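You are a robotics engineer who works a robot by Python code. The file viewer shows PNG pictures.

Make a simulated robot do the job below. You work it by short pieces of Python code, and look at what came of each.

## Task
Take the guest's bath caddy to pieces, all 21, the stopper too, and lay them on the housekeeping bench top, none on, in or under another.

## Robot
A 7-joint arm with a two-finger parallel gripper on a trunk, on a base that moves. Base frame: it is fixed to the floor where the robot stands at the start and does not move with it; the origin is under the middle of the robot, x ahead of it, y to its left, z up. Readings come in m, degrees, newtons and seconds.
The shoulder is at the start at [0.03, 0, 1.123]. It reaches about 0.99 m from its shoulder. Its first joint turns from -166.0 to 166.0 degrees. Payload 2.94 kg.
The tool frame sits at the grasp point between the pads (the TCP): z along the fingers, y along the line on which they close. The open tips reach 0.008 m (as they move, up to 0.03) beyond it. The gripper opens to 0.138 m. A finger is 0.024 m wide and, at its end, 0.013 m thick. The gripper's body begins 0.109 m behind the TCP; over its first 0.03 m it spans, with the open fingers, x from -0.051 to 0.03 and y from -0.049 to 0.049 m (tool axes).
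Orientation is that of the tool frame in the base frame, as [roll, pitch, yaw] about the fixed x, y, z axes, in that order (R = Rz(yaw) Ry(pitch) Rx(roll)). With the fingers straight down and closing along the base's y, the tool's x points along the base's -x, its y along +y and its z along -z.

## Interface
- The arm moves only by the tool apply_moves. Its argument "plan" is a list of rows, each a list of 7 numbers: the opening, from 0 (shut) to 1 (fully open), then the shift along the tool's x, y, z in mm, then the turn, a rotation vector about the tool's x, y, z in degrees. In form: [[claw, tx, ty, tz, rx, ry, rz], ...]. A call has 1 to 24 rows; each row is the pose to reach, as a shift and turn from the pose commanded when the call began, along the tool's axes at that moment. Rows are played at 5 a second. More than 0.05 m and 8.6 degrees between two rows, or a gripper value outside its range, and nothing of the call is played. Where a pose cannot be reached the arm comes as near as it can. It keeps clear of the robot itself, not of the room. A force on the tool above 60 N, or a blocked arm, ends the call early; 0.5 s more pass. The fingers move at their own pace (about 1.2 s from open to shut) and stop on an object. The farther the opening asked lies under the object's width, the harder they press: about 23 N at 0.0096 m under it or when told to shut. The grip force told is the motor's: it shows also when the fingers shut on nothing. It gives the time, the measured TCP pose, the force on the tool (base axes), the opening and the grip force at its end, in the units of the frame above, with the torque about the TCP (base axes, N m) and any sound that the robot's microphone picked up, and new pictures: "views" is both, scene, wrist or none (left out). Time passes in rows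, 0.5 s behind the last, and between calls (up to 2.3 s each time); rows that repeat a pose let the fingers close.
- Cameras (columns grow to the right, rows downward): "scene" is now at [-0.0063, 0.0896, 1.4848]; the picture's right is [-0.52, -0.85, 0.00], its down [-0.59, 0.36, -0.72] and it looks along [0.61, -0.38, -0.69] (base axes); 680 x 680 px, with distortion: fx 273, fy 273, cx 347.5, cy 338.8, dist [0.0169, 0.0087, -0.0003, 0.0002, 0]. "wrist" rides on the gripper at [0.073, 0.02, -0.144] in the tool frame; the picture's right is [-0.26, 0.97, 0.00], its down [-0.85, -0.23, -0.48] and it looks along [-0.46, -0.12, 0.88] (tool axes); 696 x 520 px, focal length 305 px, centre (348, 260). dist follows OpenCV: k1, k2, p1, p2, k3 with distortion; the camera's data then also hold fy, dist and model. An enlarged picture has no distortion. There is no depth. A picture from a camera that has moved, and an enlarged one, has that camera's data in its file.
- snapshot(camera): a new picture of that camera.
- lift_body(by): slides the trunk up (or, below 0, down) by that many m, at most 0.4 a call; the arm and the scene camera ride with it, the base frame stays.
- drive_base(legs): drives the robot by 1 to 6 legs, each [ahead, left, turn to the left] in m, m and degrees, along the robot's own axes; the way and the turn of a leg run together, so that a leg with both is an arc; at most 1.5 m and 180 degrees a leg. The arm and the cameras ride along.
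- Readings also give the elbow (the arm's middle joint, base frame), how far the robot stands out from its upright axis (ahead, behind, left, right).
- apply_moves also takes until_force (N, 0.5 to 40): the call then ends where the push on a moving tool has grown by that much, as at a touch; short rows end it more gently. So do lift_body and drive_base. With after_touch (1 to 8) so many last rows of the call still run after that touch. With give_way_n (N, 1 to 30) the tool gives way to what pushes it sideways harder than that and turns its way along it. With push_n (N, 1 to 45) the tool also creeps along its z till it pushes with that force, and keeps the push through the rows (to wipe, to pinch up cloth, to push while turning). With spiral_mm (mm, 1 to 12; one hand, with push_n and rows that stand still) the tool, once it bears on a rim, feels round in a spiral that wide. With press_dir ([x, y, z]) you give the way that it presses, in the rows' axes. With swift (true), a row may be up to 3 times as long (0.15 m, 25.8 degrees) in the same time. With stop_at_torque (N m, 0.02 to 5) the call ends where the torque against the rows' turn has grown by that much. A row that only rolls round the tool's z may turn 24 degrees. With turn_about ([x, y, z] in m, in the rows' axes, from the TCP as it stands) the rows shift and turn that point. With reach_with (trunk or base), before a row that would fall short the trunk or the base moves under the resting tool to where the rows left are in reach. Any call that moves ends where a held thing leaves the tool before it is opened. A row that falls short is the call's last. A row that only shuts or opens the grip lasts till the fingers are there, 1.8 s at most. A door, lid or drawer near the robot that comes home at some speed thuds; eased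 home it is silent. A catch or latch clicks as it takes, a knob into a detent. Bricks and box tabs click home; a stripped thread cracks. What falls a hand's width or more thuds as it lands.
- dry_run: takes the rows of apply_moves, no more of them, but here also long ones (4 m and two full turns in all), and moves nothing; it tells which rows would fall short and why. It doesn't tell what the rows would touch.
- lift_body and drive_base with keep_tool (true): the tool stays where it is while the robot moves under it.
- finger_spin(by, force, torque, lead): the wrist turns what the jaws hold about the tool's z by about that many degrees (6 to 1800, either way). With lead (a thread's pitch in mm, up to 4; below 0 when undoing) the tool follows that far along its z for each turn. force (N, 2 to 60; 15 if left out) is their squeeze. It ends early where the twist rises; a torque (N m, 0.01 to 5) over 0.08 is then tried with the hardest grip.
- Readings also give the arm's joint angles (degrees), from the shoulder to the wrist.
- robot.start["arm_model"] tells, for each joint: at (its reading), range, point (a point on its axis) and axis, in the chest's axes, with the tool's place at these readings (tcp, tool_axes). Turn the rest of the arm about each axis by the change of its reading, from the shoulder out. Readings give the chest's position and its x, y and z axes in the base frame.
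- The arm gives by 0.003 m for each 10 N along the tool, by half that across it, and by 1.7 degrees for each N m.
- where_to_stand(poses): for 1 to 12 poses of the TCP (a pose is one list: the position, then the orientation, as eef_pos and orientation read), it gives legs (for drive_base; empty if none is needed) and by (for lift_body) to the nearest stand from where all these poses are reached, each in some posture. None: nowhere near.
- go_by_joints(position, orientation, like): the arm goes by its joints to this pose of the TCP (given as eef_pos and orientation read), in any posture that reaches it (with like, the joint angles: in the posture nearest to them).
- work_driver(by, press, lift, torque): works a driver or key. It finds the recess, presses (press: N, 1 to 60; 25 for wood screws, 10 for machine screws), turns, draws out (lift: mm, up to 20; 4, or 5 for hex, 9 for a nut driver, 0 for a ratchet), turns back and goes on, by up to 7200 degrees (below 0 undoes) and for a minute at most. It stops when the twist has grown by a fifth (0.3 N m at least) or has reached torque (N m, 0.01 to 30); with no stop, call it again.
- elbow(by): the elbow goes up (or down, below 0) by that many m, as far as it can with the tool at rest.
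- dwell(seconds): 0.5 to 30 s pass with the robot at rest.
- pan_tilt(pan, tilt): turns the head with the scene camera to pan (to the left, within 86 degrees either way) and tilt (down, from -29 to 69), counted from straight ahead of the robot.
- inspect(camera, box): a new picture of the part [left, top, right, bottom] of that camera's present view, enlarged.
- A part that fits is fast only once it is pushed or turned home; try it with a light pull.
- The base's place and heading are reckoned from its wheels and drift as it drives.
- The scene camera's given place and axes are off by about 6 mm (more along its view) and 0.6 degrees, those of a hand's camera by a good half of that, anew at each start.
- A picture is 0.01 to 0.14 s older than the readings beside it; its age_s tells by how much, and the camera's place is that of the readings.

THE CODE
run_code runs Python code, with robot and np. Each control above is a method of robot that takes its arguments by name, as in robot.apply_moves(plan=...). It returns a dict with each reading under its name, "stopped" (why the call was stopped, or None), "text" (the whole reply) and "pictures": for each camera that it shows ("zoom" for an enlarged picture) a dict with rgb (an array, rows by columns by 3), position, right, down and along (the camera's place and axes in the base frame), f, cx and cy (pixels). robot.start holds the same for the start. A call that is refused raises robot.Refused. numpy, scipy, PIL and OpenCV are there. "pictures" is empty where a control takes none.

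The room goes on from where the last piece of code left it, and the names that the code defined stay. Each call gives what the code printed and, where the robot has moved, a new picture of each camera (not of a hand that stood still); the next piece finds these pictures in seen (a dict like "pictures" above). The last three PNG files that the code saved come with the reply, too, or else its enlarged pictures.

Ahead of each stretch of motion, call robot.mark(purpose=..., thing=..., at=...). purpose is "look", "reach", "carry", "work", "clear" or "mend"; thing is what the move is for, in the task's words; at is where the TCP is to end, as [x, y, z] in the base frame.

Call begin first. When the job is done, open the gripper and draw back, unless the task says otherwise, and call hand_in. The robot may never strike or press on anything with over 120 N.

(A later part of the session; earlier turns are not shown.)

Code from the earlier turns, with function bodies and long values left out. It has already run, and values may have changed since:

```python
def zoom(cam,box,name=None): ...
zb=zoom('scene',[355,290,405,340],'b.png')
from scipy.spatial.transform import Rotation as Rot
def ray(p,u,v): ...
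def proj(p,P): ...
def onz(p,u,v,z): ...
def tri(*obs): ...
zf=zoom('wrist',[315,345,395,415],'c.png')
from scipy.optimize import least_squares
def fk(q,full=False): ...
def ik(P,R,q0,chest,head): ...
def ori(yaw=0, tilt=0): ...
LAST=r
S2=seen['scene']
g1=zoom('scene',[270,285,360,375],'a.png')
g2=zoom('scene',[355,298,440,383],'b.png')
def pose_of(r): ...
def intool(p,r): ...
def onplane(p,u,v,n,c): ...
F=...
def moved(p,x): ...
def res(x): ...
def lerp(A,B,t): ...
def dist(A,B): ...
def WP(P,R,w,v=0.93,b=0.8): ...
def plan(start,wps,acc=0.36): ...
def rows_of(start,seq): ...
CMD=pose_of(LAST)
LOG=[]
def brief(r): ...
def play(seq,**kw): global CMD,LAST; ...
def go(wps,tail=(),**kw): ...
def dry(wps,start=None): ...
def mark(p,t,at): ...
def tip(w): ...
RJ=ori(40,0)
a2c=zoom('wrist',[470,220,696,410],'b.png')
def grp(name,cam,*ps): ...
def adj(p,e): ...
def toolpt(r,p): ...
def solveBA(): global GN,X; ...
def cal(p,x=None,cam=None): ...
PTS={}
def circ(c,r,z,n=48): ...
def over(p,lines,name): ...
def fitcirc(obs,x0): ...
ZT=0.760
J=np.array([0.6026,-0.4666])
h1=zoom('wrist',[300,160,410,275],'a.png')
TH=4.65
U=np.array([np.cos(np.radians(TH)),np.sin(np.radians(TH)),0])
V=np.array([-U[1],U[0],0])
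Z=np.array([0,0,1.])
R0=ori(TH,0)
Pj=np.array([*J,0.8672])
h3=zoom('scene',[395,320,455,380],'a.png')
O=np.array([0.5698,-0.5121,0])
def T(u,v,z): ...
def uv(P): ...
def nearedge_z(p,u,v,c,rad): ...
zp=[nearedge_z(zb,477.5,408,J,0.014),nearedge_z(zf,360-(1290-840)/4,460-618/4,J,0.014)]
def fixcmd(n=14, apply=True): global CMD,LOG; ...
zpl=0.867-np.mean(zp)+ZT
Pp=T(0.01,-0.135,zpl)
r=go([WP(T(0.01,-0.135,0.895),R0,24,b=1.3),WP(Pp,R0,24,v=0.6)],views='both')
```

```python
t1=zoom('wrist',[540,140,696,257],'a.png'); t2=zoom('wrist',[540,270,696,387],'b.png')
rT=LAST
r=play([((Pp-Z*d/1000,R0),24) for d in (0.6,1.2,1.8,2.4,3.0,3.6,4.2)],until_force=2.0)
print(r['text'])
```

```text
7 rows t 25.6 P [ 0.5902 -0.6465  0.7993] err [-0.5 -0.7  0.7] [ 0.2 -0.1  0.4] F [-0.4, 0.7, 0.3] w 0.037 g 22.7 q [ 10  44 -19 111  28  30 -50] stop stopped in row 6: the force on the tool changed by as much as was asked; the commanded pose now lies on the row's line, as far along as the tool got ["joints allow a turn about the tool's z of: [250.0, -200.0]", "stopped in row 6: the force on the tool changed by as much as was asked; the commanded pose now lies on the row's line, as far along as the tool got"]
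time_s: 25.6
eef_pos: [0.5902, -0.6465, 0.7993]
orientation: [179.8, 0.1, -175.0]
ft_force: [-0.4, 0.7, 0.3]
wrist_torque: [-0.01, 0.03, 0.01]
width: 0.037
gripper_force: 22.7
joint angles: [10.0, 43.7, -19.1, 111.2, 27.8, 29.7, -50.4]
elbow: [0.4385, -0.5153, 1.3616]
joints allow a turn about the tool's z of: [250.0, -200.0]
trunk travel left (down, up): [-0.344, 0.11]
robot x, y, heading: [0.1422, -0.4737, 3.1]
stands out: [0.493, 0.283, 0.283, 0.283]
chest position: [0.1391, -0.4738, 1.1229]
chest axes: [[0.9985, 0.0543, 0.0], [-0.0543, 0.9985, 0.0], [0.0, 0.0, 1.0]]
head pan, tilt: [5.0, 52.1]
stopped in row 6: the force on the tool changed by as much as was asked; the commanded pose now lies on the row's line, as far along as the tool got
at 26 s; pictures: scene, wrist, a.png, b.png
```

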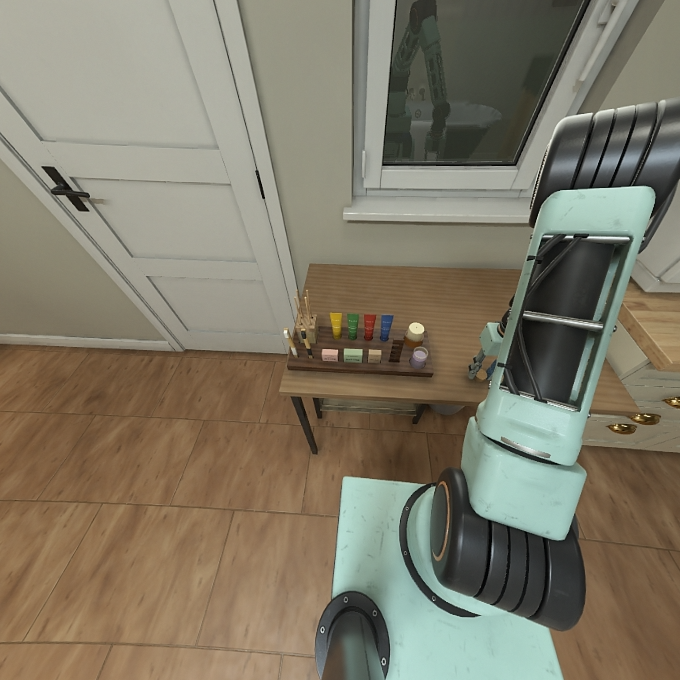

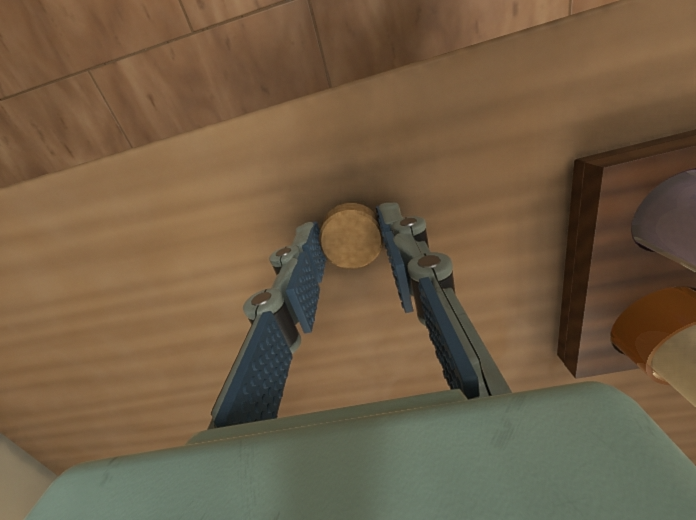

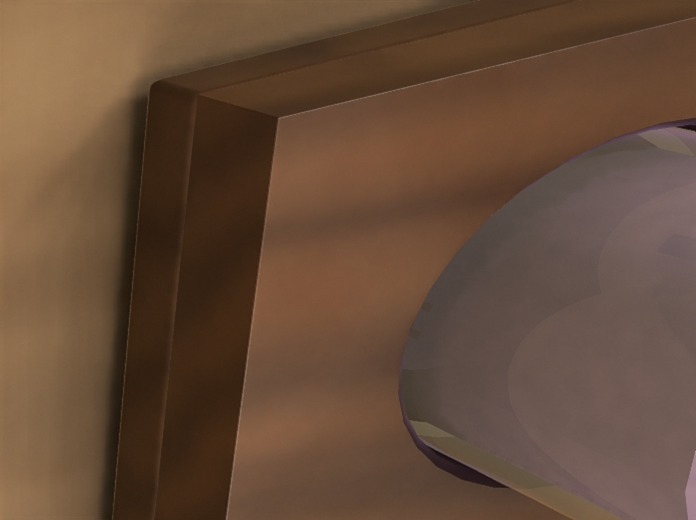

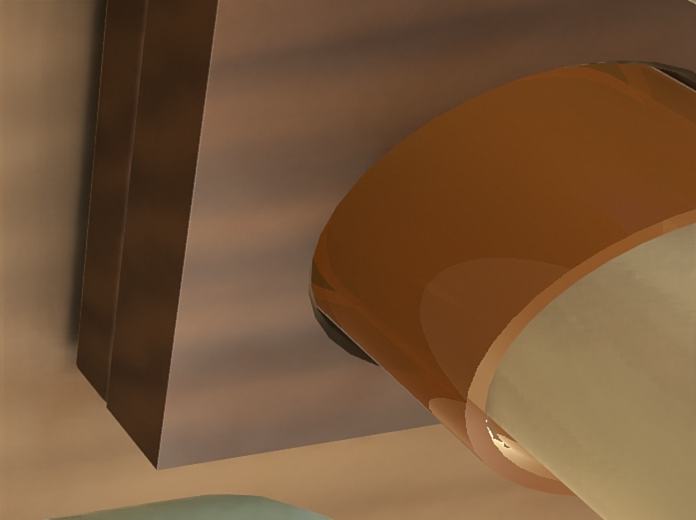

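```python
CMD=(np.array([Pp[0],Pp[1],0.7995]),R0)
def play(seq,**kw):
    global CMD,LAST
    for i in range(0,len(seq),24):
        part=seq[i:i+24]; st=CMD
        r=robot.apply_moves(plan=rows_of(CMD,part),**kw); LAST=r
        CMD=part[-1][0]
        if r['stopped']:
            Ts=[st]+[p[0] for p in part]; m=pose_of(r)
            CMD=min((lerp(Ts[k],Ts[k+1],t) for k in range(len(part)) for t in np.linspace(0,1,41)),key=lambda c:np.linalg.norm(c[0]-m[0]))
        LOG.append((CMD,r)); print(len(part),'rows',end=' '); brief(r)
        if r['stopped']: break
    return r
def brief(r):
    P,R=pose_of(r)
    extra=[l for l in r['text'].split('\n') if l.split(':')[0] not in ('time_s','eef_pos','orientation','ft_force','wrist_torque','width','gripper_force','joint angles','elbow','trunk travel left (down, up)','robot x, y, heading','stands out','chest position','chest axes','head pan, tilt') and not l.startswith('joints allow')]
    print('t',r['time_s'],'uvz',uv(P),'err',((P-CMD[0])*1000).round(1),np.degrees(Rot.from_matrix(R@CMD[1].T).as_rotvec()).round(1),'F',r['ft_force'],'w',r['width'],'g',r['gripper_force'],'q',np.round(r['joint angles']).astype(int),extra)
grp('wT','wrist',t1,t2); grp('wH','wrist',h1)
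F['trayFR'].append((t1,279,117)); F['trayFRlow'].append((t1,151,81)); F['trayBR'].append((t2,158,470))
F['trayFRmid']=[(t1,199,95),(g2,620,620),(zf,76,142)]
F['faceFR']=[(g1,516,518),(a2c,386,166)]; F.pop('faceFL')
solveBA()
for k,v in F.items():
    if len(v)>1:
        PTS[k],e=tri(*[(cal(p),a,b) for p,a,b in v]); print(k,uv(PTS[k]),e)
```

```text
scene [ 0.0969 -0.0219  2.2093  0.062  -0.6911  0.1822] wrist [ 0.4502 -0.769   0.6548 -0.0597 -0.2012 -0.4659] old [ 1.0142 -5.8039 -0.2809] rms 0.6088227047966474
trayFL [-0.0008  0.4295  0.7852] [0.3 0.2 0.5 0.3]
trayFR [0.0005 0.0001 0.7841] [0.1 0.2 0.2 0.1]
trayBR [0.1592 0.     0.7851] [0.1 0.1 0.1]
stopper [0.0364 0.0431 0.8482] [0.3 0.1 0.6 0.7]
wick [0.1186 0.0488 0.8439] [0.1 0.2 0.2]
faceFR [0.0263 0.2765 0.8205] [1.7 1.7]
reedFL [0.1026 0.3937 0.9677] [0.1 0.1]
reedFR [0.1021 0.3658 0.9677] [0. 0.]
reedBL [0.1301 0.394  0.9677] [0.1 0.1]
reedBR [0.1303 0.366  0.9676] [0. 0.]
difFL [0.0884 0.4081 0.8581] [0.1 0.1 0. ]
difFR [0.0882 0.3522 0.8586] [0.3 0.1 0.2 0.2]
difBR [0.1444 0.3523 0.8576] [0.2 0.2]
yelL [0.1221 0.3073 0.8912] [0.1 0.1]
yelR [0.1227 0.2725 0.8904] [0.2 0.2]
grnL [0.1222 0.2574 0.8911] [0.1 0.1 0.2]
grnR [0.1221 0.2228 0.891 ] [0.2 0.2 0. ]
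redL [0.1217 0.2073 0.8917] [0.3 0.3 0.2]
redR [0.1236 0.1726 0.8898] [0.3 0.3 1.2 1.5]
bluL [0.1222 0.1573 0.8915] [0.7 0.4 0.1 0.4]
bluR [0.1224 0.1229 0.8912] [0.1 0.2 0.1 0.1]
brW [0.0163 0.4064 0.9389] [0.1 0.1]
brB [0.0162 0.3616 0.9393] [0.2 0.2]
combL [0.0364 0.1263 0.8894] [0.  0.1 0.1]
combR [0.0358 0.0976 0.89  ] [0.2 0.3 0.1]
budFL [0.0278 0.1899 0.8262] [1.1 1.3 0.5 0.2]
budFR [0.0276 0.1541 0.8257] [0.4 0.2 0.4]
bathFR [0.027  0.2086 0.8212] [0.8 1.2 1.8]
bathFL [0.0258 0.2622 0.8215] [0.2 0.2 0. ]
faceBR [0.045  0.2796 0.8163] [0.6 0.3 0.3 0.4 0.7]
faceBL [0.0451 0.3264 0.8163] [0.3 0.3 0.5 0.6]
bathBR [0.0468 0.2081 0.8219] [0.1 0.3 0.3]
bathBL [0.0466 0.2622 0.822 ] [0.2 0.4 0.3]
budBL [0.0447 0.1898 0.826 ] [0.3 0.2 0.1 0.2]
budBR [0.0449 0.1539 0.8256] [0.3 0.1 0.4]
holeFR [0.1019 0.3663 0.8585] [0.2 0.2 0.1 0.1]
holeFL [0.1018 0.3943 0.8585] [0.2 0.2 0.3]
sockdifFR [0.0857 0.3505 0.7847] [0.7 0.8 0.6 0.3]
sockdifFL [0.0864 0.4102 0.7841] [0.3 0.3 0.3 0.2]
trayFRlow [0.0007 0.0002 0.7608] [0.1 0.1 0.2 0.1]
trayFLlow [0.0006 0.4301 0.7607] [0.4 0.1 0.3]
tabR [-0.0674 -0.5306  0.7566] [4.  3.4 0.7]
trayFRmid [ 0.0004 -0.0002  0.7708] [0.1 0.2 0.2]
at 26 s; pictures: none, as the robot has not moved
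```

```python
c=cal(h3); pts=np.array([onz(c,*p,0.834) for p in [(211,345),(378,368),(295,421),(235,400),(355,408)]])
s_=least_squares(lambda x:np.linalg.norm(pts[:,:2]-x[:2],axis=1)-x[2],[0.6,-0.467,0.02]); print(uv([*s_.x[:2],0]),s_.x[2])
JC=uv([*s_.x[:2],0])
def up(P,z): return np.array([P[0],P[1],z])
def release(thing,w,z):
    # open, and start upward; returns the first rows and waypoint so that the next reach flows on
    return [(CMD,w)],WP(up(CMD[0],z),CMD[1],w,b=(0.6,1.0))
def letgo(thing,w):
    mark('clear',thing,CMD[0]); return play([(CMD,w)])
def reach(thing,P,R,w,wg,z0,z1,w0=None,b0=0.6,b1=0.5,**kw):
    mark('reach',thing,P)
    return go([WP(up(CMD[0],z0),CMD[1],w0 or w,b=(b0,1.0)),WP(up(P,z1),R,w,b=(1.0,b1)),WP(P,R,w,v=0.5)],tail=[] if wg is None else [wg],**kw)
def carry(thing,P,R,wg,z0,z1,b0=0.4,b1=0.5,**kw):
    mark('carry',thing,P)
    return go([WP(up(CMD[0],z0),CMD[1],wg,v=0.45,b=(b0,1.0)),WP(up(P,z1),R,wg,b=(1.0,b1)),WP(P,R,wg,v=0.45)],**kw)
def touch(wg,n=8,step=0.7,f=2.0):
    P,R=CMD
    return play([((P-Z*step*(k+1)/1000,R),wg) for k in range(n)],until_force=f)
letgo('stopper',58)
r=reach('bath salts jar',T(JC[0],JC[1],0.832),RJ,58,32,0.895,0.90,views='both')
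```

```text
[0.0399 0.0424 0.    ] 0.020703472930940204
1 rows t 26.4 uvz [ 0.0094 -0.1356  0.7993] err [-0.5 -0.7 -0.2] [ 0.2 -0.1  0.4] F [-0.2, 0.3, 0.5] w 0.0583 g 0.1 q [ 10  44 -19 111  28  30 -50] ['mean force: [-0.25, 0.15, -0.19]']
12 rows t 29.6 uvz [0.0405 0.0431 0.8353] err [0.5 0.7 3.3] [0.3 0.1 0.1] F [-0.3, 2.1, 0.4] w 0.0438 g 22.8 q [ -8  36 -13 115  16  30 -53] []
at 30 s; pictures: scene, wrist
```

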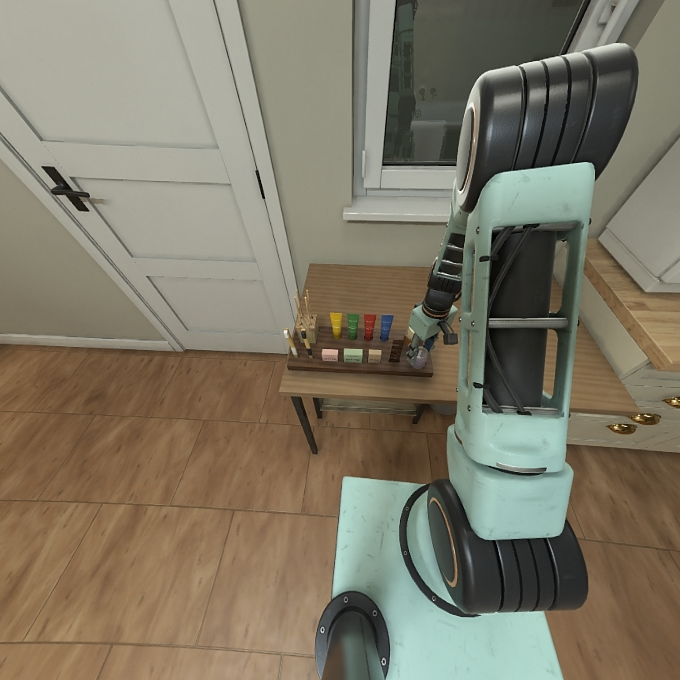

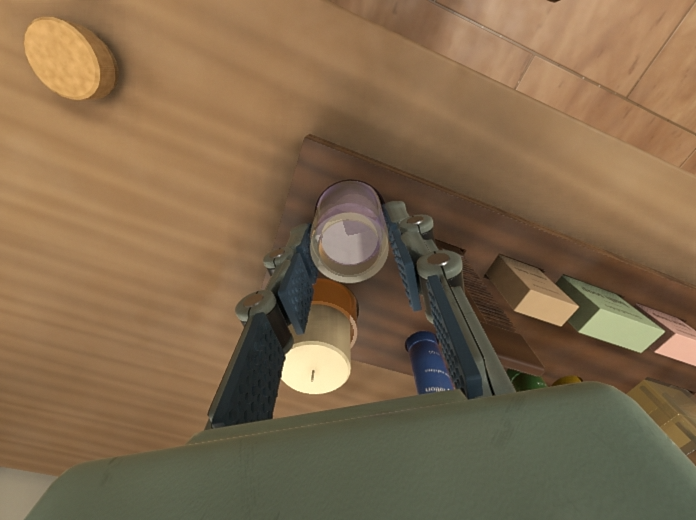

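```python
r=carry('bath salts jar',T(0.01,-0.062,0.8235),RJ,32,0.875,0.87,b0=0.35,b1=0.3)
r=touch(32)
```

```text
9 rows t 31.8 uvz [ 0.0117 -0.0636  0.824 ] err [ 1.8 -1.4  0.5] [ 0.   0.  -0.1] F [0.9, 0.2, -1.0] w 0.0438 g 22.7 q [  6  37 -13 117  17  28 -68] []
8 rows t 33.5 uvz [ 0.0103 -0.063   0.821 ] err [ 0.4 -1.   0. ] [ 0.   0.  -0.1] F [0.2, -0.3, -0.3] w 0.0438 g 22.7 q [  6  37 -13 117  17  27 -68] ["stopped in row 6: the force on the tool changed by as much as was asked; the commanded pose now lies on the row's line, as far along as the tool got"]
at 33 s; pictures: scene, wrist
```

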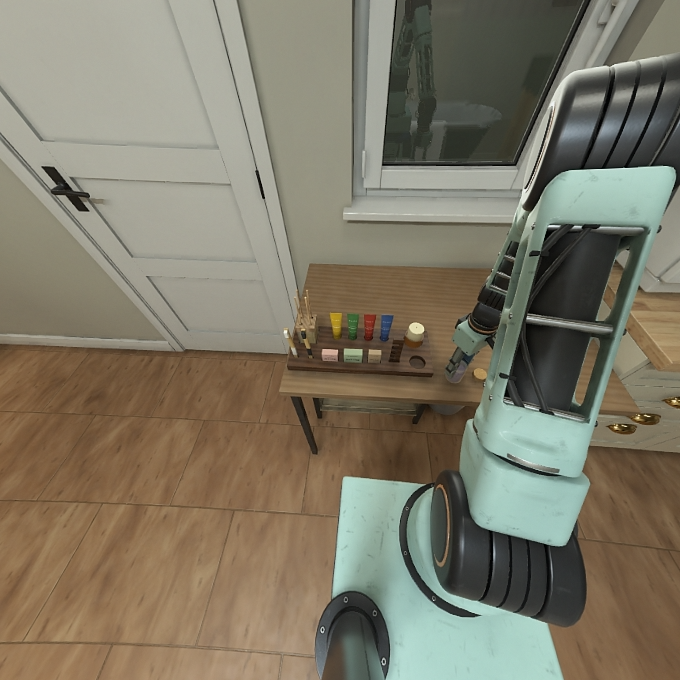

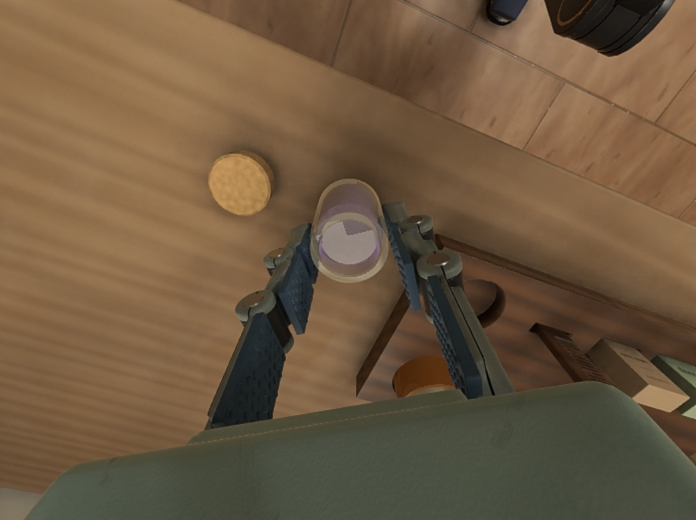

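```python
letgo('bath salts jar',62)
r=reach('candle',T(0.1186,0.0488,0.848),RJ,62,36,0.895,0.91)
mark('carry','candle',T(0.09,-0.062,0.833))
r=go([WP(T(0.1186,0.0488,0.895),RJ,36,v=0.4)],views='both')
h4=zoom('scene',[385,300,455,370],'a.png')
```

```text
1 rows t 34.0 uvz [ 0.0103 -0.063   0.8209] err [ 0.4 -1.  -0.1] [ 0.   0.  -0.1] F [0.3, 0.0, 0.0] w 0.062 g 0.1 q [  6  37 -13 117  17  27 -68] ['mean force: [-0.12, 0.13, -0.06]']
11 rows t 37.1 uvz [0.1175 0.0482 0.8488] err [-1.1 -0.7  0.8] [ 0.   0.  -0.1] F [0.7, 0.1, 0.2] w 0.0452 g 19.1 q [ -9  42 -13  99  13  40 -48] []
4 rows t 38.3 uvz [0.1181 0.0481 0.8963] err [-0.5 -0.8  1.3] [-0.1  0.1 -0.1] F [-0.3, 0.2, -1.2] w 0.0452 g 18.9 q [-10  38 -15  98  13  46 -48] []
at 38 s; pictures: scene, wrist, a.png
```

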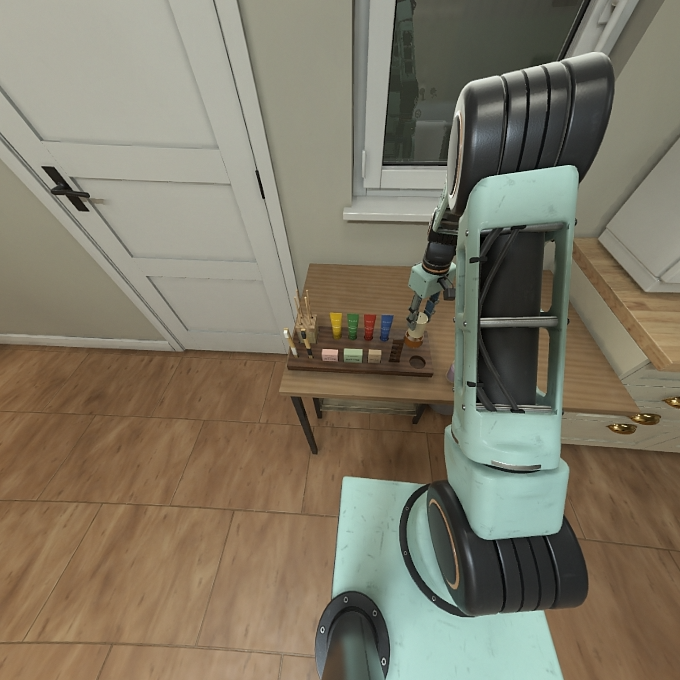

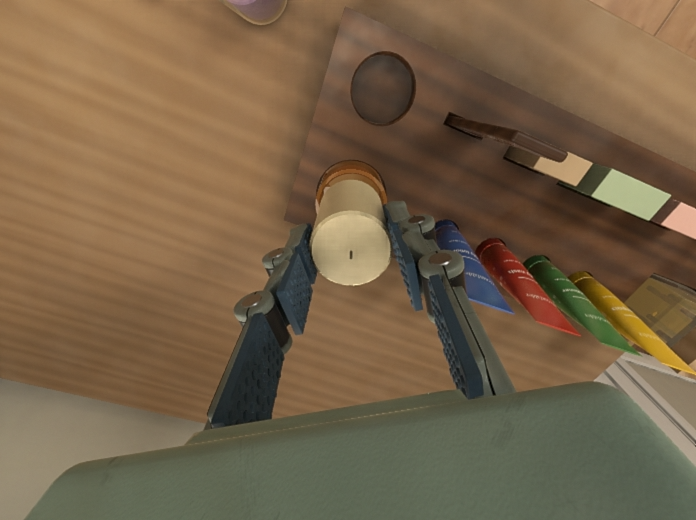

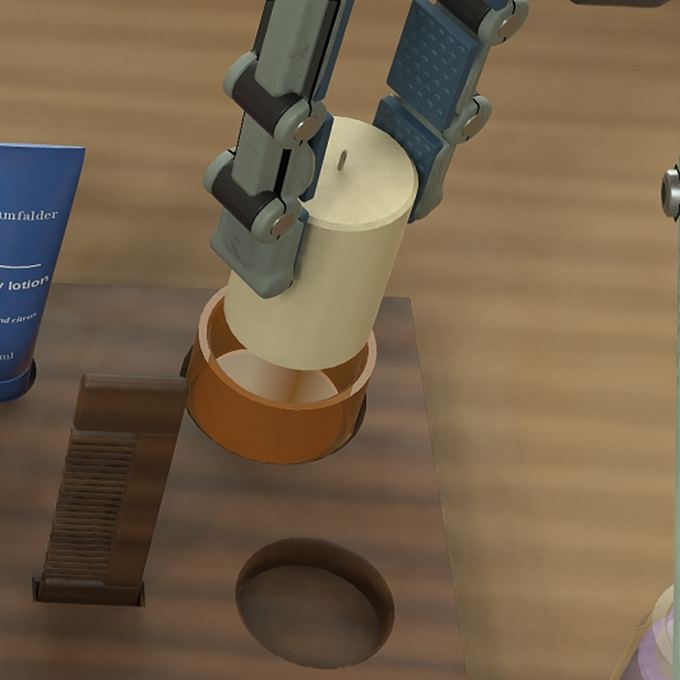

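```python
cc=T(0.1186,0.0488,0)[:2]
zbot=nearedge_z(h4,303,370,cc,0.023); ztop=nearedge_z(h4,340,231,cc,0.023); print(zbot,ztop,ztop-zbot)
ZT=0.759
zpl=0.8958-zbot+ZT; print(zpl)
assert 0.822<zpl<0.84
Pp=T(0.095,-0.062,zpl+0.001)
mark('carry','candle',Pp)
r=go([WP(up(Pp,0.897),RJ,36,b=(0.9,0.8)),WP(Pp,RJ,36,v=0.5)])
r=touch(36)
if r['stopped']:
    letgo('candle',62)
    mark('reach','candle holder',T(0.1186,0.0488,0.82))
    r=go([WP(up(CMD[0],0.895),RJ,62,b=(0.5,1.0)),WP(T(0.1186,0.0488,0.89),RJ,72,b=(0.8,0.3)),WP(T(0.1186,0.0488,0.868),RJ,72,v=0.5)],views='both')
    h5=zoom('wrist',[270,130,430,270],'a.png')
```

```text
0.8240808660085328 0.8890849159936209 0.06500404998508813
0.8307191339914672
8 rows t 40.4 uvz [ 0.0951 -0.0631  0.8323] err [ 0.2 -1.1  0.6] [ 0.   0.  -0.1] F [0.7, -0.6, -1.2] w 0.0452 g 19.5 q [  4  44 -13 100  14  38 -62] []
8 rows t 41.9 uvz [ 0.0948 -0.062   0.831 ] err [-0.2 -0.  -0. ] [ 0.1  0.1 -0.1] F [-0.9, 1.2, 0.1] w 0.0452 g 19.1 q [  4  44 -12 100  14  38 -62] ["stopped in row 5: the force on the tool changed by as much as was asked; the commanded pose now lies on the row's line, as far along as the tool got"]
1 rows t 42.9 uvz [ 0.0948 -0.062   0.831 ] err [-0.2 -0.  -0. ] [ 0.1  0.1 -0.1] F [0.5, 0.3, 0.1] w 0.0625 g 0.0 q [  4  44 -12 100  14  38 -62] ['mean force: [-0.04, -0.16, 0.05]']
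7 rows t 44.6 uvz [0.1178 0.0485 0.8678] err [-0.8 -0.4 -0.2] [ 0.   0.1 -0.1] F [0.1, -0.8, 0.2] w 0.0724 g 0.0 q [ -8  40 -12  98  12  42 -47] []
at 45 s; pictures: scene, wrist, a.png
```

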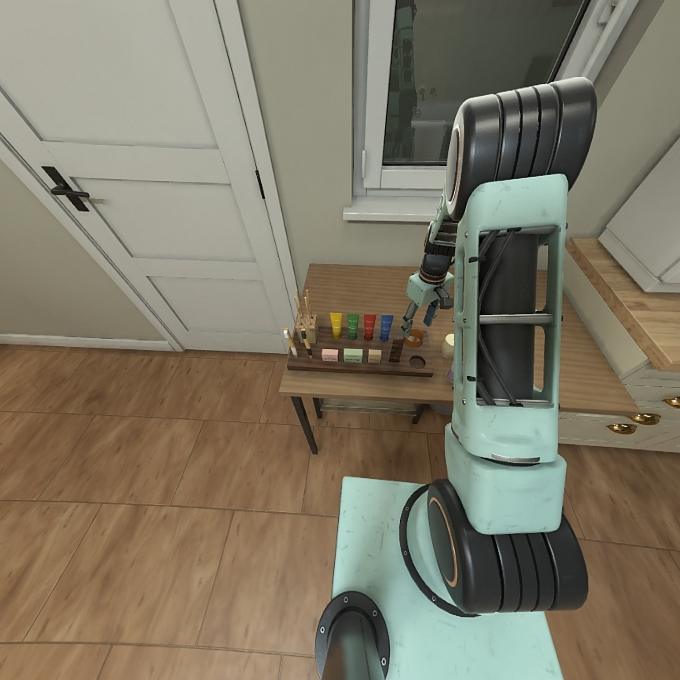

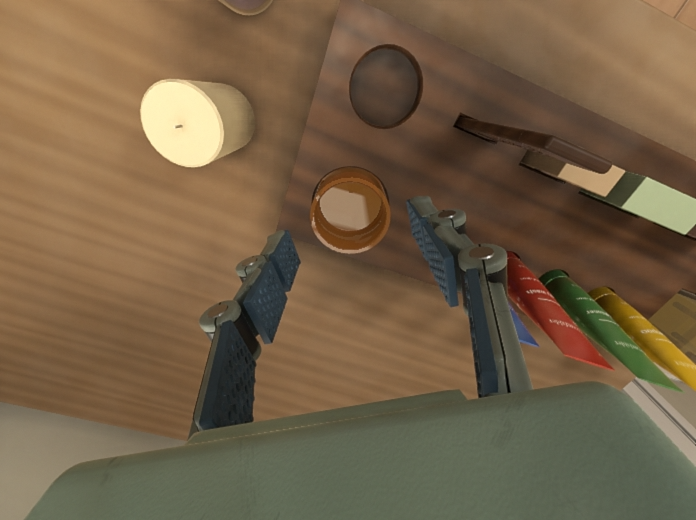

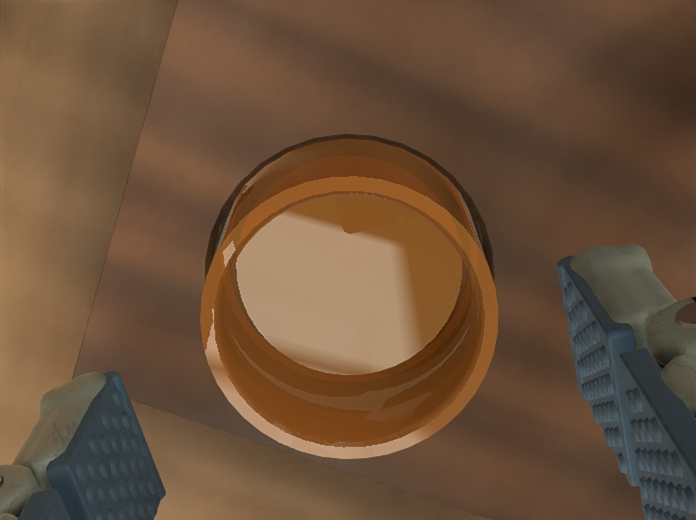

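```python
r=go([WP(T(0.1186,0.0488,0.821),RJ,72,v=0.5)],tail=[47])
assert 0.052<r['width']<0.06
r=carry('candle holder',T(0.182,-0.064,0.811),RJ,47,0.862,0.858,b0=0.35,b1=0.25)
r=touch(47)
def tipP(Ptip,R,w): return np.array(Ptip)-R[:,2]*tip(w)
Rc=ori(TH,-45); Pc=tipP(T(0.0368,0.112,0.871),Rc,30)
Rc2=ori(TH,44); Pc2=tipP(T(0.275,0.02,ZT+0.0095),Rc2,30)
dry([WP(up(CMD[0],0.90),RJ,72),WP(up(Pc,0.96),Rc,46),WP(Pc,Rc,46)])
dry([WP(up(Pc,0.95),Rc,20),WP(up(Pc2,0.95),Rc2,20),WP(Pc2,Rc2,20)],start=(Pc,Rc))
```

```text
5 rows t 46.6 uvz [0.1186 0.0475 0.8205] err [ 0.1 -1.3 -0.5] [ 0.1  0.1 -0.1] F [-0.6, 0.3, -0.7] w 0.0559 g 17.8 q [ -7  46 -11  98  13  38 -48] []
9 rows t 48.8 uvz [ 0.184  -0.0646  0.8098] err [ 2.  -0.5 -1.2] [ 0.1 -0.1  0. ] F [-0.2, 0.1, -0.3] w 0.0559 g 17.9 q [  5  56 -11  78  13  47 -57] []
8 rows t 50.3 uvz [ 0.1829 -0.064   0.8091] err [0.9 0.  0. ] [0. 0. 0.] F [0.0, -0.2, -0.5] w 0.0559 g 18.4 q [  5  56 -11  78  13  47 -57] ["stopped in row 5: the force on the tool changed by as much as was asked; the commanded pose now lies on the row's line, as far along as the tool got"]
13 rows
every row is in reach
18 rows
every row is in reach
at 50 s; pictures: scene, wrist
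```

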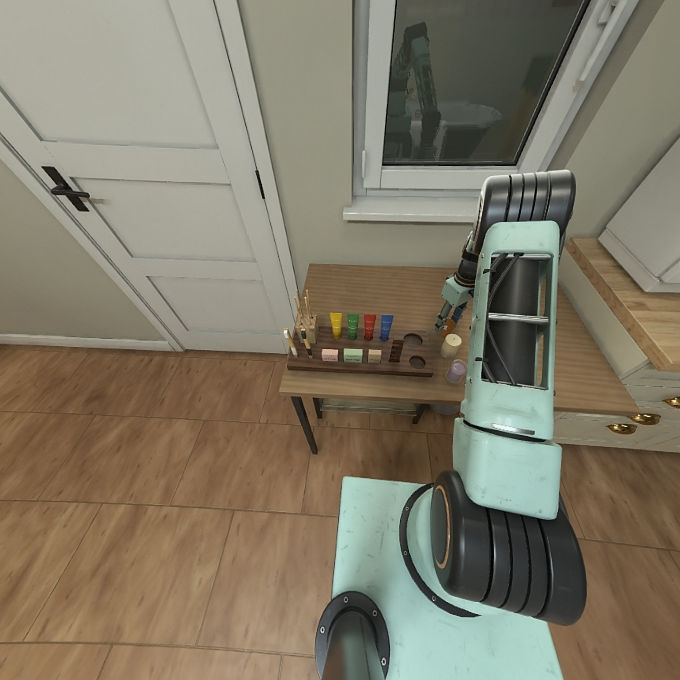

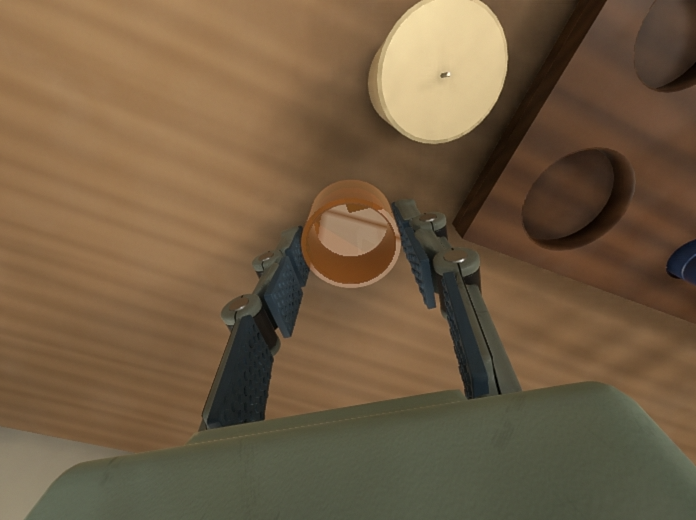

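```python
OBJ={}
def box(n,u,v,du,dv,top,bot=0.759): OBJ[n]=('b',np.array([u-du/2,v-dv/2,bot]),np.array([u+du/2,v+dv/2,top]))
def cyl(n,u,v,r,top): OBJ[n]=('c',np.array([u,v]),r,top)
box('bench',0.23,-0.047,0.6,0.97,0.759,0.73); box('tray',0.08,0.215,0.16,0.43,0.785); box('cabinet',0.25,-0.84,0.6,0.6,0.93)
cyl('stopper',0.01,-0.135,0.019,0.781); cyl('jar',0.01,-0.062,0.022,0.822); cyl('candle',0.095,-0.062,0.023,0.835); cyl('holder',0.182,-0.064,0.029,0.80)
box('comb',0.036,0.112,0.008,0.031,0.892)
for n,v in zip(['blue','red','green','yellow'],[0.14,0.19,0.24,0.29]): box(n,0.1223,v,0.02,0.035,0.892)
box('buds',0.036,0.172,0.018,0.036,0.826); box('bath',0.036,0.235,0.022,0.054,0.822); box('face',0.036,0.303,0.018,0.047,0.817)
box('brB',0.012,0.3616,0.017,0.013,0.941); box('brW',0.012,0.4064,0.017,0.013,0.941)
box('dif',0.116,0.380,0.056,0.056,0.859)
for n in ['FL','FR','BL','BR']: p=uv(PTS['reed'+n]); cyl('reed'+n,p[0],p[1],0.0025,0.968)
def grid(x,y,z,s=6):
    ax=[np.linspace(a,b,max(2,int(abs(b-a)/s)+1)) for a,b in (x,y,z)]
    G=np.stack(np.meshgrid(*ax,indexing='ij'),-1); m=np.ones(G.shape[:3],bool); m[1:-1,1:-1,1:-1]=False
    return G[m]
_H={}
def handpts(w):
    w=round(w)
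    if w not in _H:
        t=tip(w)*1000; h=w/2; L=[]
        for s in(1,-1):
            L+=[grid((-12,12),(s*h,s*(h+13)),(t-24,t),4),grid((-13,13),(s*h,s*(h+21)),(t-85,t-24),4),grid((-13,13),(s*min(h,20),s*max(h+21,41)),(-109,t-85))]
        L+=[grid((-51,30),(-49,49),(-139,-109)),grid((-51,32),(-58,58),(-195,-139)),grid((30,104),(-3,47),(-185,-132)),grid((-45,45),(-45,45),(-320,-195),10)]
        _H[w]=np.vstack(L)/1000
    return _H[w]
def sd(o,p):
    if o[0]=='b':
        d=np.maximum(o[1]-p,p-o[2]); return np.linalg.norm(np.maximum(d,0),axis=1)+np.minimum(d.max(1),0)
    d=np.stack([np.linalg.norm(p[:,:2]-o[1],axis=1)-o[2],p[:,2]-o[3]],1); return np.linalg.norm(np.maximum(d,0),axis=1)+np.minimum(d.max(1),0)
MT=np.stack([U,V,Z],1)
def check(wps,start=None,held=None,skip=(),wfix=None,show=0.02):
    start=start or CMD; seq=plan(start,wps); Ts=[start]+[s[0] for s in seq]; out={}
    for k in range(len(seq)):
        for t in (0.25,0.5,0.75,1):
            P,R=lerp(Ts[k],Ts[k+1],t)
            for tag,pts in (('hand',handpts(wfix or seq[k][1])),('held',held)):
                if pts is None: continue
                p=(pts@R.T+P-O)@MT
                for n,o in OBJ.items():
                    if n in skip: continue
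                    d=sd(o,p).min()
                    if d<out.get((tag,n),(9,))[0]: out[(tag,n)]=(d,k+t)
    print(len(seq),'rows; near:',{f'{a}-{b}':(round(float(d)*1000,1),k) for (a,b),(d,k) in out.items() if d<show})
    return out
Ph=Pc+Z*0.042
w1=[WP(up(CMD[0],0.875),RJ,72,b=(0.7,1.0)),WP(Pc+Z*0.075,Rc,46,b=(1.2,0.5)),WP(Ph,Rc,46,v=0.5)]
o=check(w1,show=0.03); check([WP(Pc,Rc,46)],start=(Ph,Rc))
```

```text
12 rows; near: {'hand-bench': (24.8, 0.25), 'hand-tray': (17.4, 0.25), 'hand-holder': (6.9, 1.25), 'hand-comb': (15.4, 12)}
4 rows; near: {'hand-comb': (7.5, 2)}
at 50 s; pictures: none, as the robot has not moved
```

```python
fixcmd()
letgo('candle holder',72)
mark('reach','comb',Pc)
r=go(w1,views='both'); rC=r
c1=zoom('wrist',[280,150,440,290],'a.png')
c2=zoom('wrist',[440,60,696,260],'b.png')
over(c1,[[T(0.036,0.0965,0.891),T(0.036,0.1275,0.891),T(0.036,0.1275,0.785),T(0.036,0.0965,0.785),T(0.036,0.0965,0.891)]],'a.png')
```

```text
cmd offset [ 0.19 -0.64  0.39  0.08  0.04 -0.01]
1 rows t 50.9 uvz [ 0.183  -0.064   0.8091] err [ 0.8  0.7 -0.3] [-0.1 -0.   0. ] F [0.1, 0.1, -0.4] w 0.072 g 0.1 q [  5  56 -11  78  13  47 -57] ['mean force: [0.23, 0.05, 0.15]']
12 rows t 53.6 uvz [0.0567 0.1119 0.9326] err [-1.2 -0.2 -1.5] [ 0.  -0.   0.3] F [0.0, -0.3, 0.2] w 0.0459 g 0.0 q [-14  61 -18  61  14 105  -5] []
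at 54 s; pictures: scene, wrist, b.png, a.png
```

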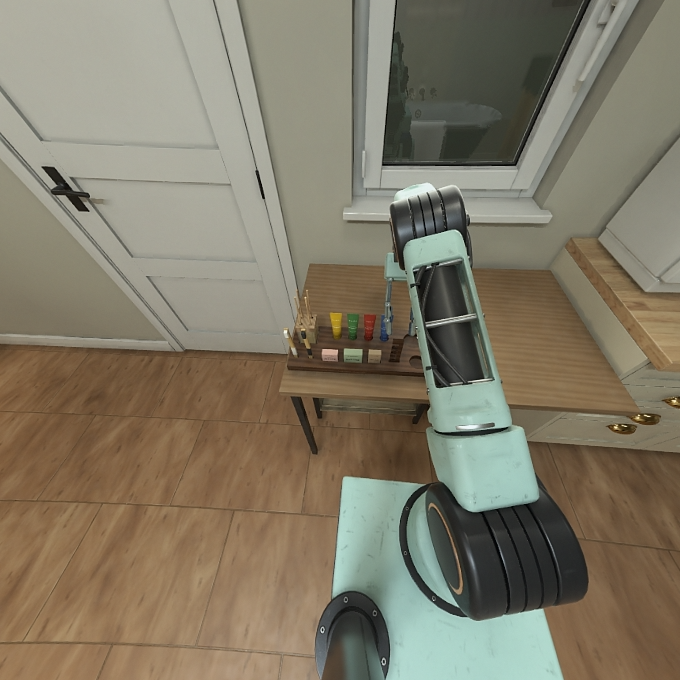

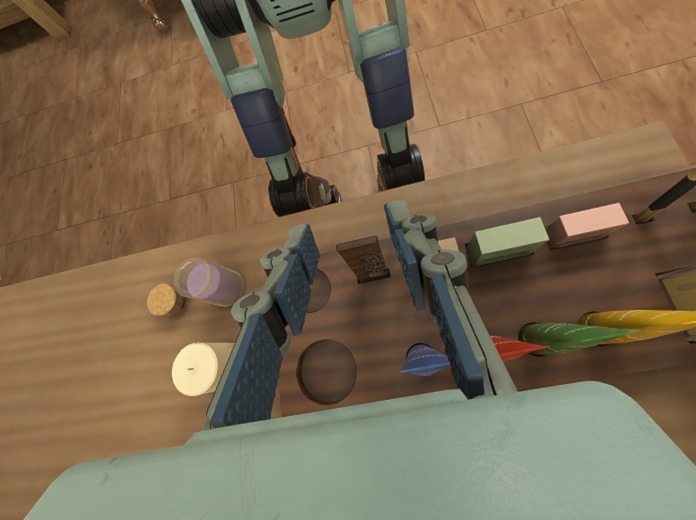

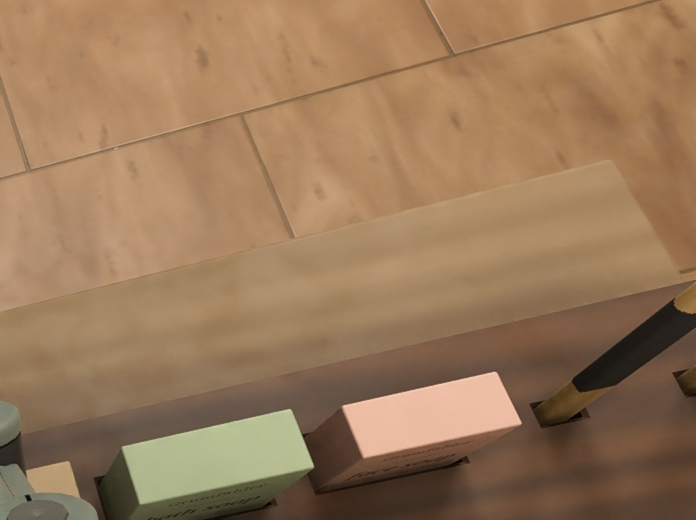

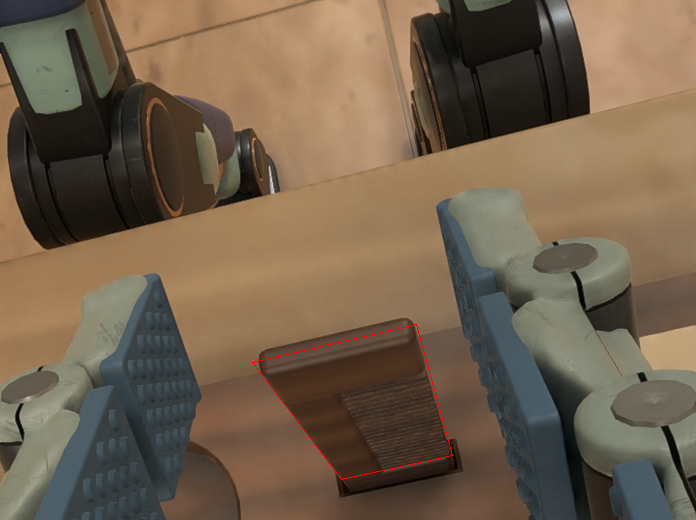

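```python
Pc=tipP(T(0.0375,0.112,0.871),Rc,30)
r=go([WP(Pc,Rc,46,v=0.4)],tail=[18],views='both')
def heldpts(u,v,du,dv,z0,z1,pose=None):
    P,R=pose or CMD
    g=grid((1000*(u-du/2),1000*(u+du/2)),(1000*(v-dv/2),1000*(v+dv/2)),(1000*z0,1000*z1),4)/1000
    return (g@MT.T+O-P)@R
HP=heldpts(0.036,0.112,0.006,0.03,0.771,0.891)
Rc2=ori(TH,43); Pc2=tipP(T(0.275,0.02,ZT+0.0095),Rc2,30)
w2=[WP(Pc+Z*0.045,Rc,18,v=0.45,b=(0.45,1.0)),WP(tipP(T(0.17,0.025,0.885),ori(TH,10),30),ori(TH,10),18,b=2.0),WP(Pc2+Z*0.045,Rc2,18,b=(1.5,0.5)),WP(Pc2,Rc2,18,v=0.4)]
o=check(w2,held=HP,skip=['comb'],wfix=30,show=0.04)
```

```text
5 rows t 55.4 uvz [0.059  0.1139 0.8912] err [ 0.3  1.9 -0.9] [ 0.1  0.  -0.2] F [0.0, -0.2, 0.8] w 0.0301 g 23.2 q [-14  65 -19  60  16 102  -6] []
17 rows; near: {'hand-bench': (1.3, 17), 'hand-tray': (30.9, 17), 'hand-holder': (30.3, 17), 'hand-blue': (21.3, 5.25), 'hand-red': (36.5, 0.25), 'held-bench': (1.5, 17), 'held-tray': (-11.2, 0.25), 'held-blue': (22.4, 4.5), 'held-buds': (27.0, 0.25)}
at 55 s; pictures: scene, wrist
```

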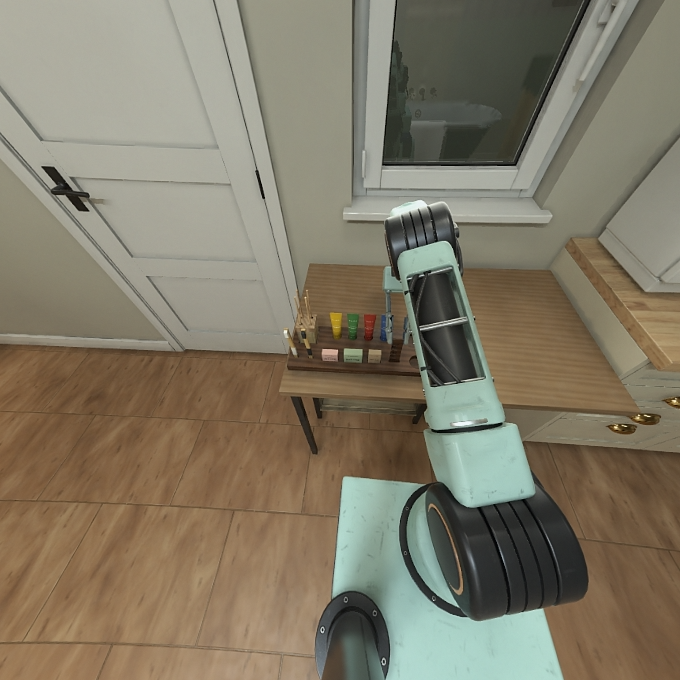

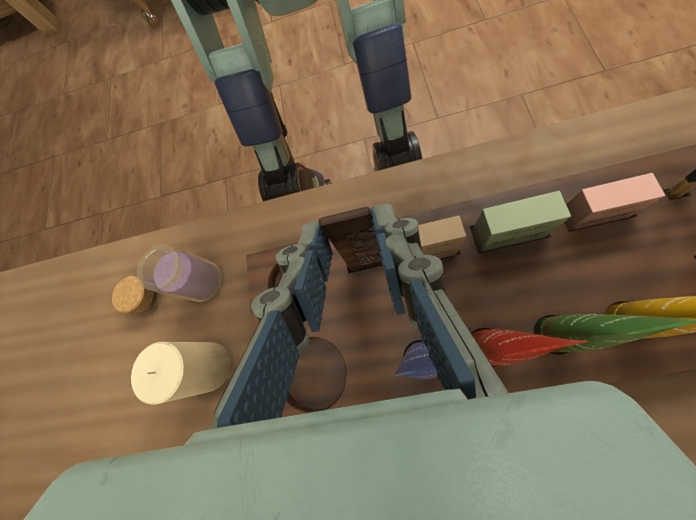

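```python
mark('carry','comb',Pc2)
w2[-1]=WP(Pc2+Z*0.002,Rc2,18,v=0.4)
r=go(w2)
if not r['stopped']: r=touch(18,n=8,step=0.9,f=1.8)
c3=zoom('wrist',[270,180,450,400],'a.png')
u_,v_=proj(cal(S2),T(0.30,0.02,0.77)); c4=zoom('scene',[int(u_-40),int(v_-35),int(u_+40),int(v_+45)],'b.png')
```

```text
17 rows t 59.2 uvz [0.2556 0.02   0.792 ] err [ 0.9  0.1 -0.3] [ 0.  -0.2  0.3] F [0.0, 0.2, 0.2] w 0.0301 g 23.0 q [ 26  58  26 105  18 -24 -41] []
8 rows t 60.8 uvz [0.2532 0.0205 0.7906] err [-1.5  0.4  0. ] [ 0.1 -0.2  0.3] F [0.3, 0.7, 0.6] w 0.0301 g 22.9 q [ 26  59  26 105  18 -24 -41] ["stopped in row 6: the force on the tool changed by as much as was asked; the commanded pose now lies on the row's line, as far along as the tool got"]
at 61 s; pictures: scene, wrist, a.png, b.png
```

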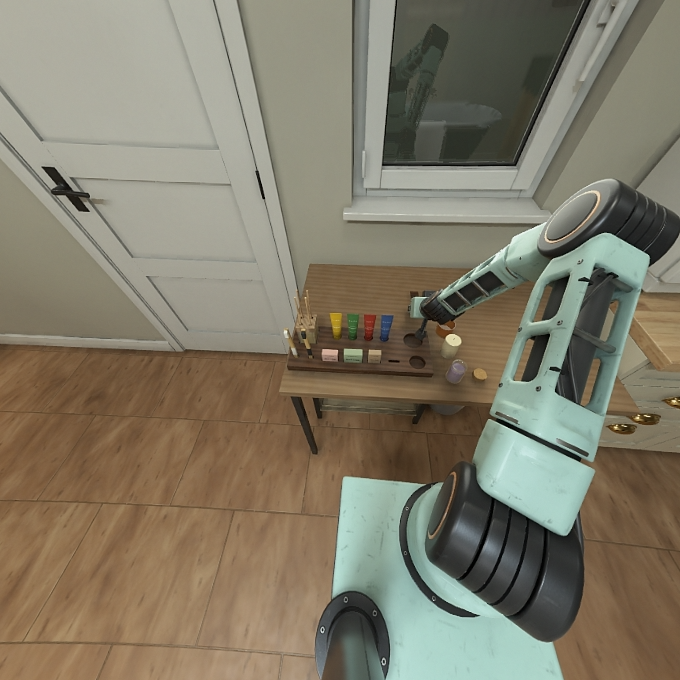

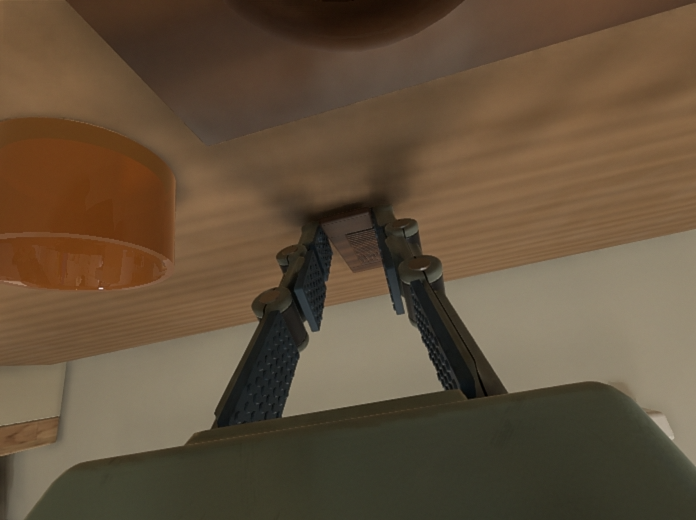

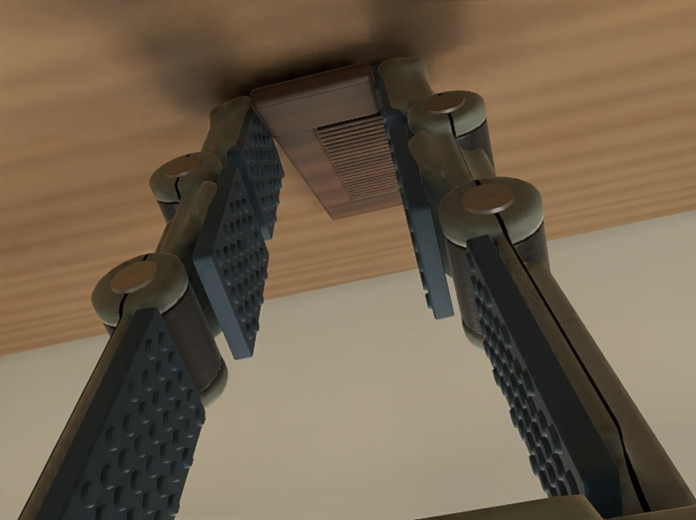

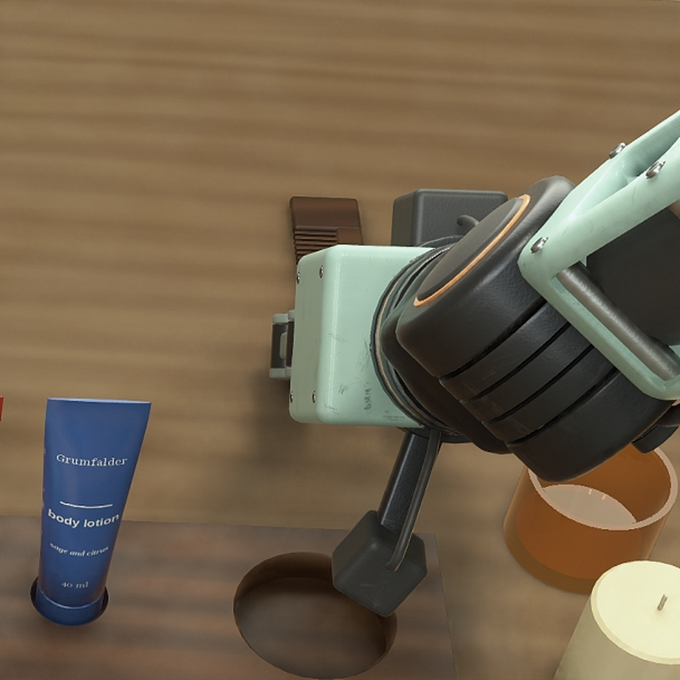

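```python
box('comb',0.315,0.02,0.12,0.03,0.766)
RT=ori(TH+90,0)
Pt=T(0.1223,0.14,0.858)
w1=[WP(CMD[0]+Z*0.04,CMD[1],46,b=(0.5,1.5)),WP(T(0.145,0.10,0.955),ori(TH+80,5),40,b=(1.5,0.6)),WP(up(Pt,0.955),RT,40,b=(0.6,0.55)),WP(Pt,RT,40,v=0.5)]
o=check(w1,show=0.04); dry(w1)
```

```text
19 rows; near: {'hand-bench': (4.3, 0.25), 'hand-tray': (34.0, 0.25), 'hand-holder': (28.3, 0.25), 'hand-comb': (8.0, 0.25), 'hand-blue': (9.9, 15.5), 'hand-red': (21.9, 16.5)}
19 rows
every row is in reach
at 61 s; pictures: scene, wrist
```

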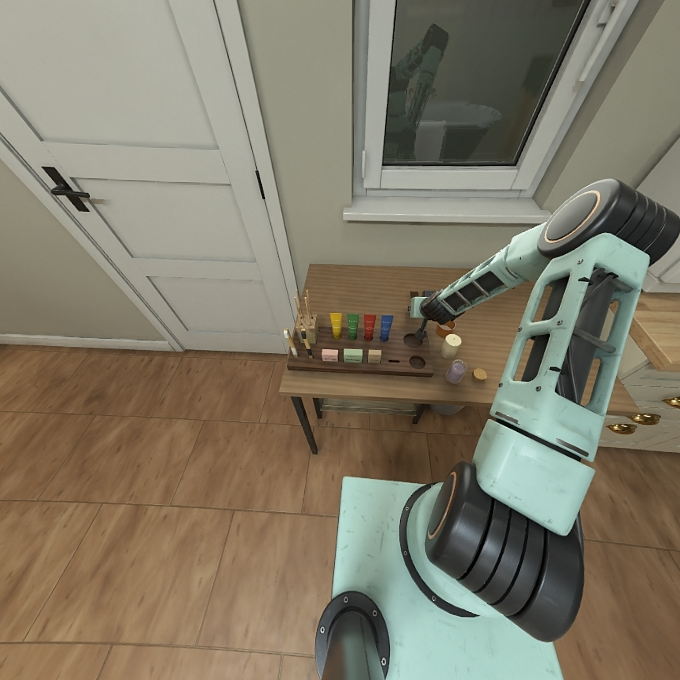

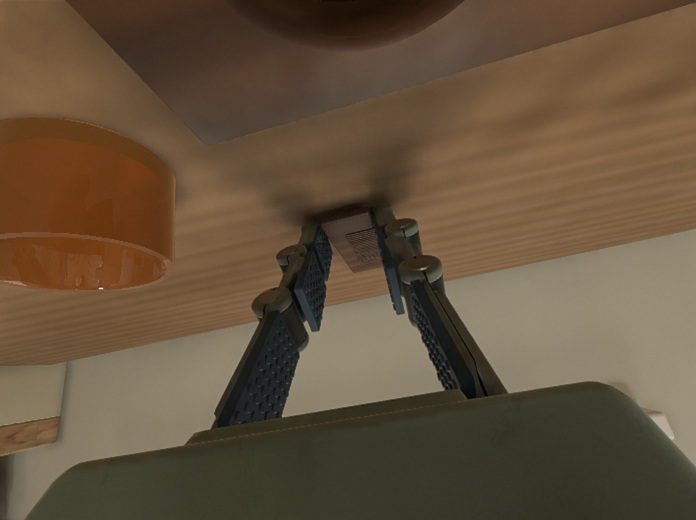

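```python
letgo('comb',46)
mark('reach','body lotion tube',Pt)
r=go(w1,tail=[11],views='both')
c3=zoom('wrist',[250,150,470,400],'a.png')
c4=zoom('scene',[345,275,435,365],'b.png')
```

```text
1 rows t 61.4 uvz [0.2531 0.0203 0.7907] err [-1.6  0.2  0.1] [ 0.1 -0.2  0.3] F [-0.2, -0.3, 0.1] w 0.0459 g 0.0 q [ 26  59  26 105  18 -24 -41] ['mean force: [0.08, -0.14, 0.34]']
20 rows t 66.3 uvz [0.1232 0.1394 0.8578] err [ 1.  -0.6 -0.2] [ 0.2  0.  -0. ] F [-0.3, -0.6, -0.2] w 0.0209 g 19.4 q [  3  43  17  97 -17  43 -70] []
at 66 s; pictures: scene, wrist, a.png, b.png
```

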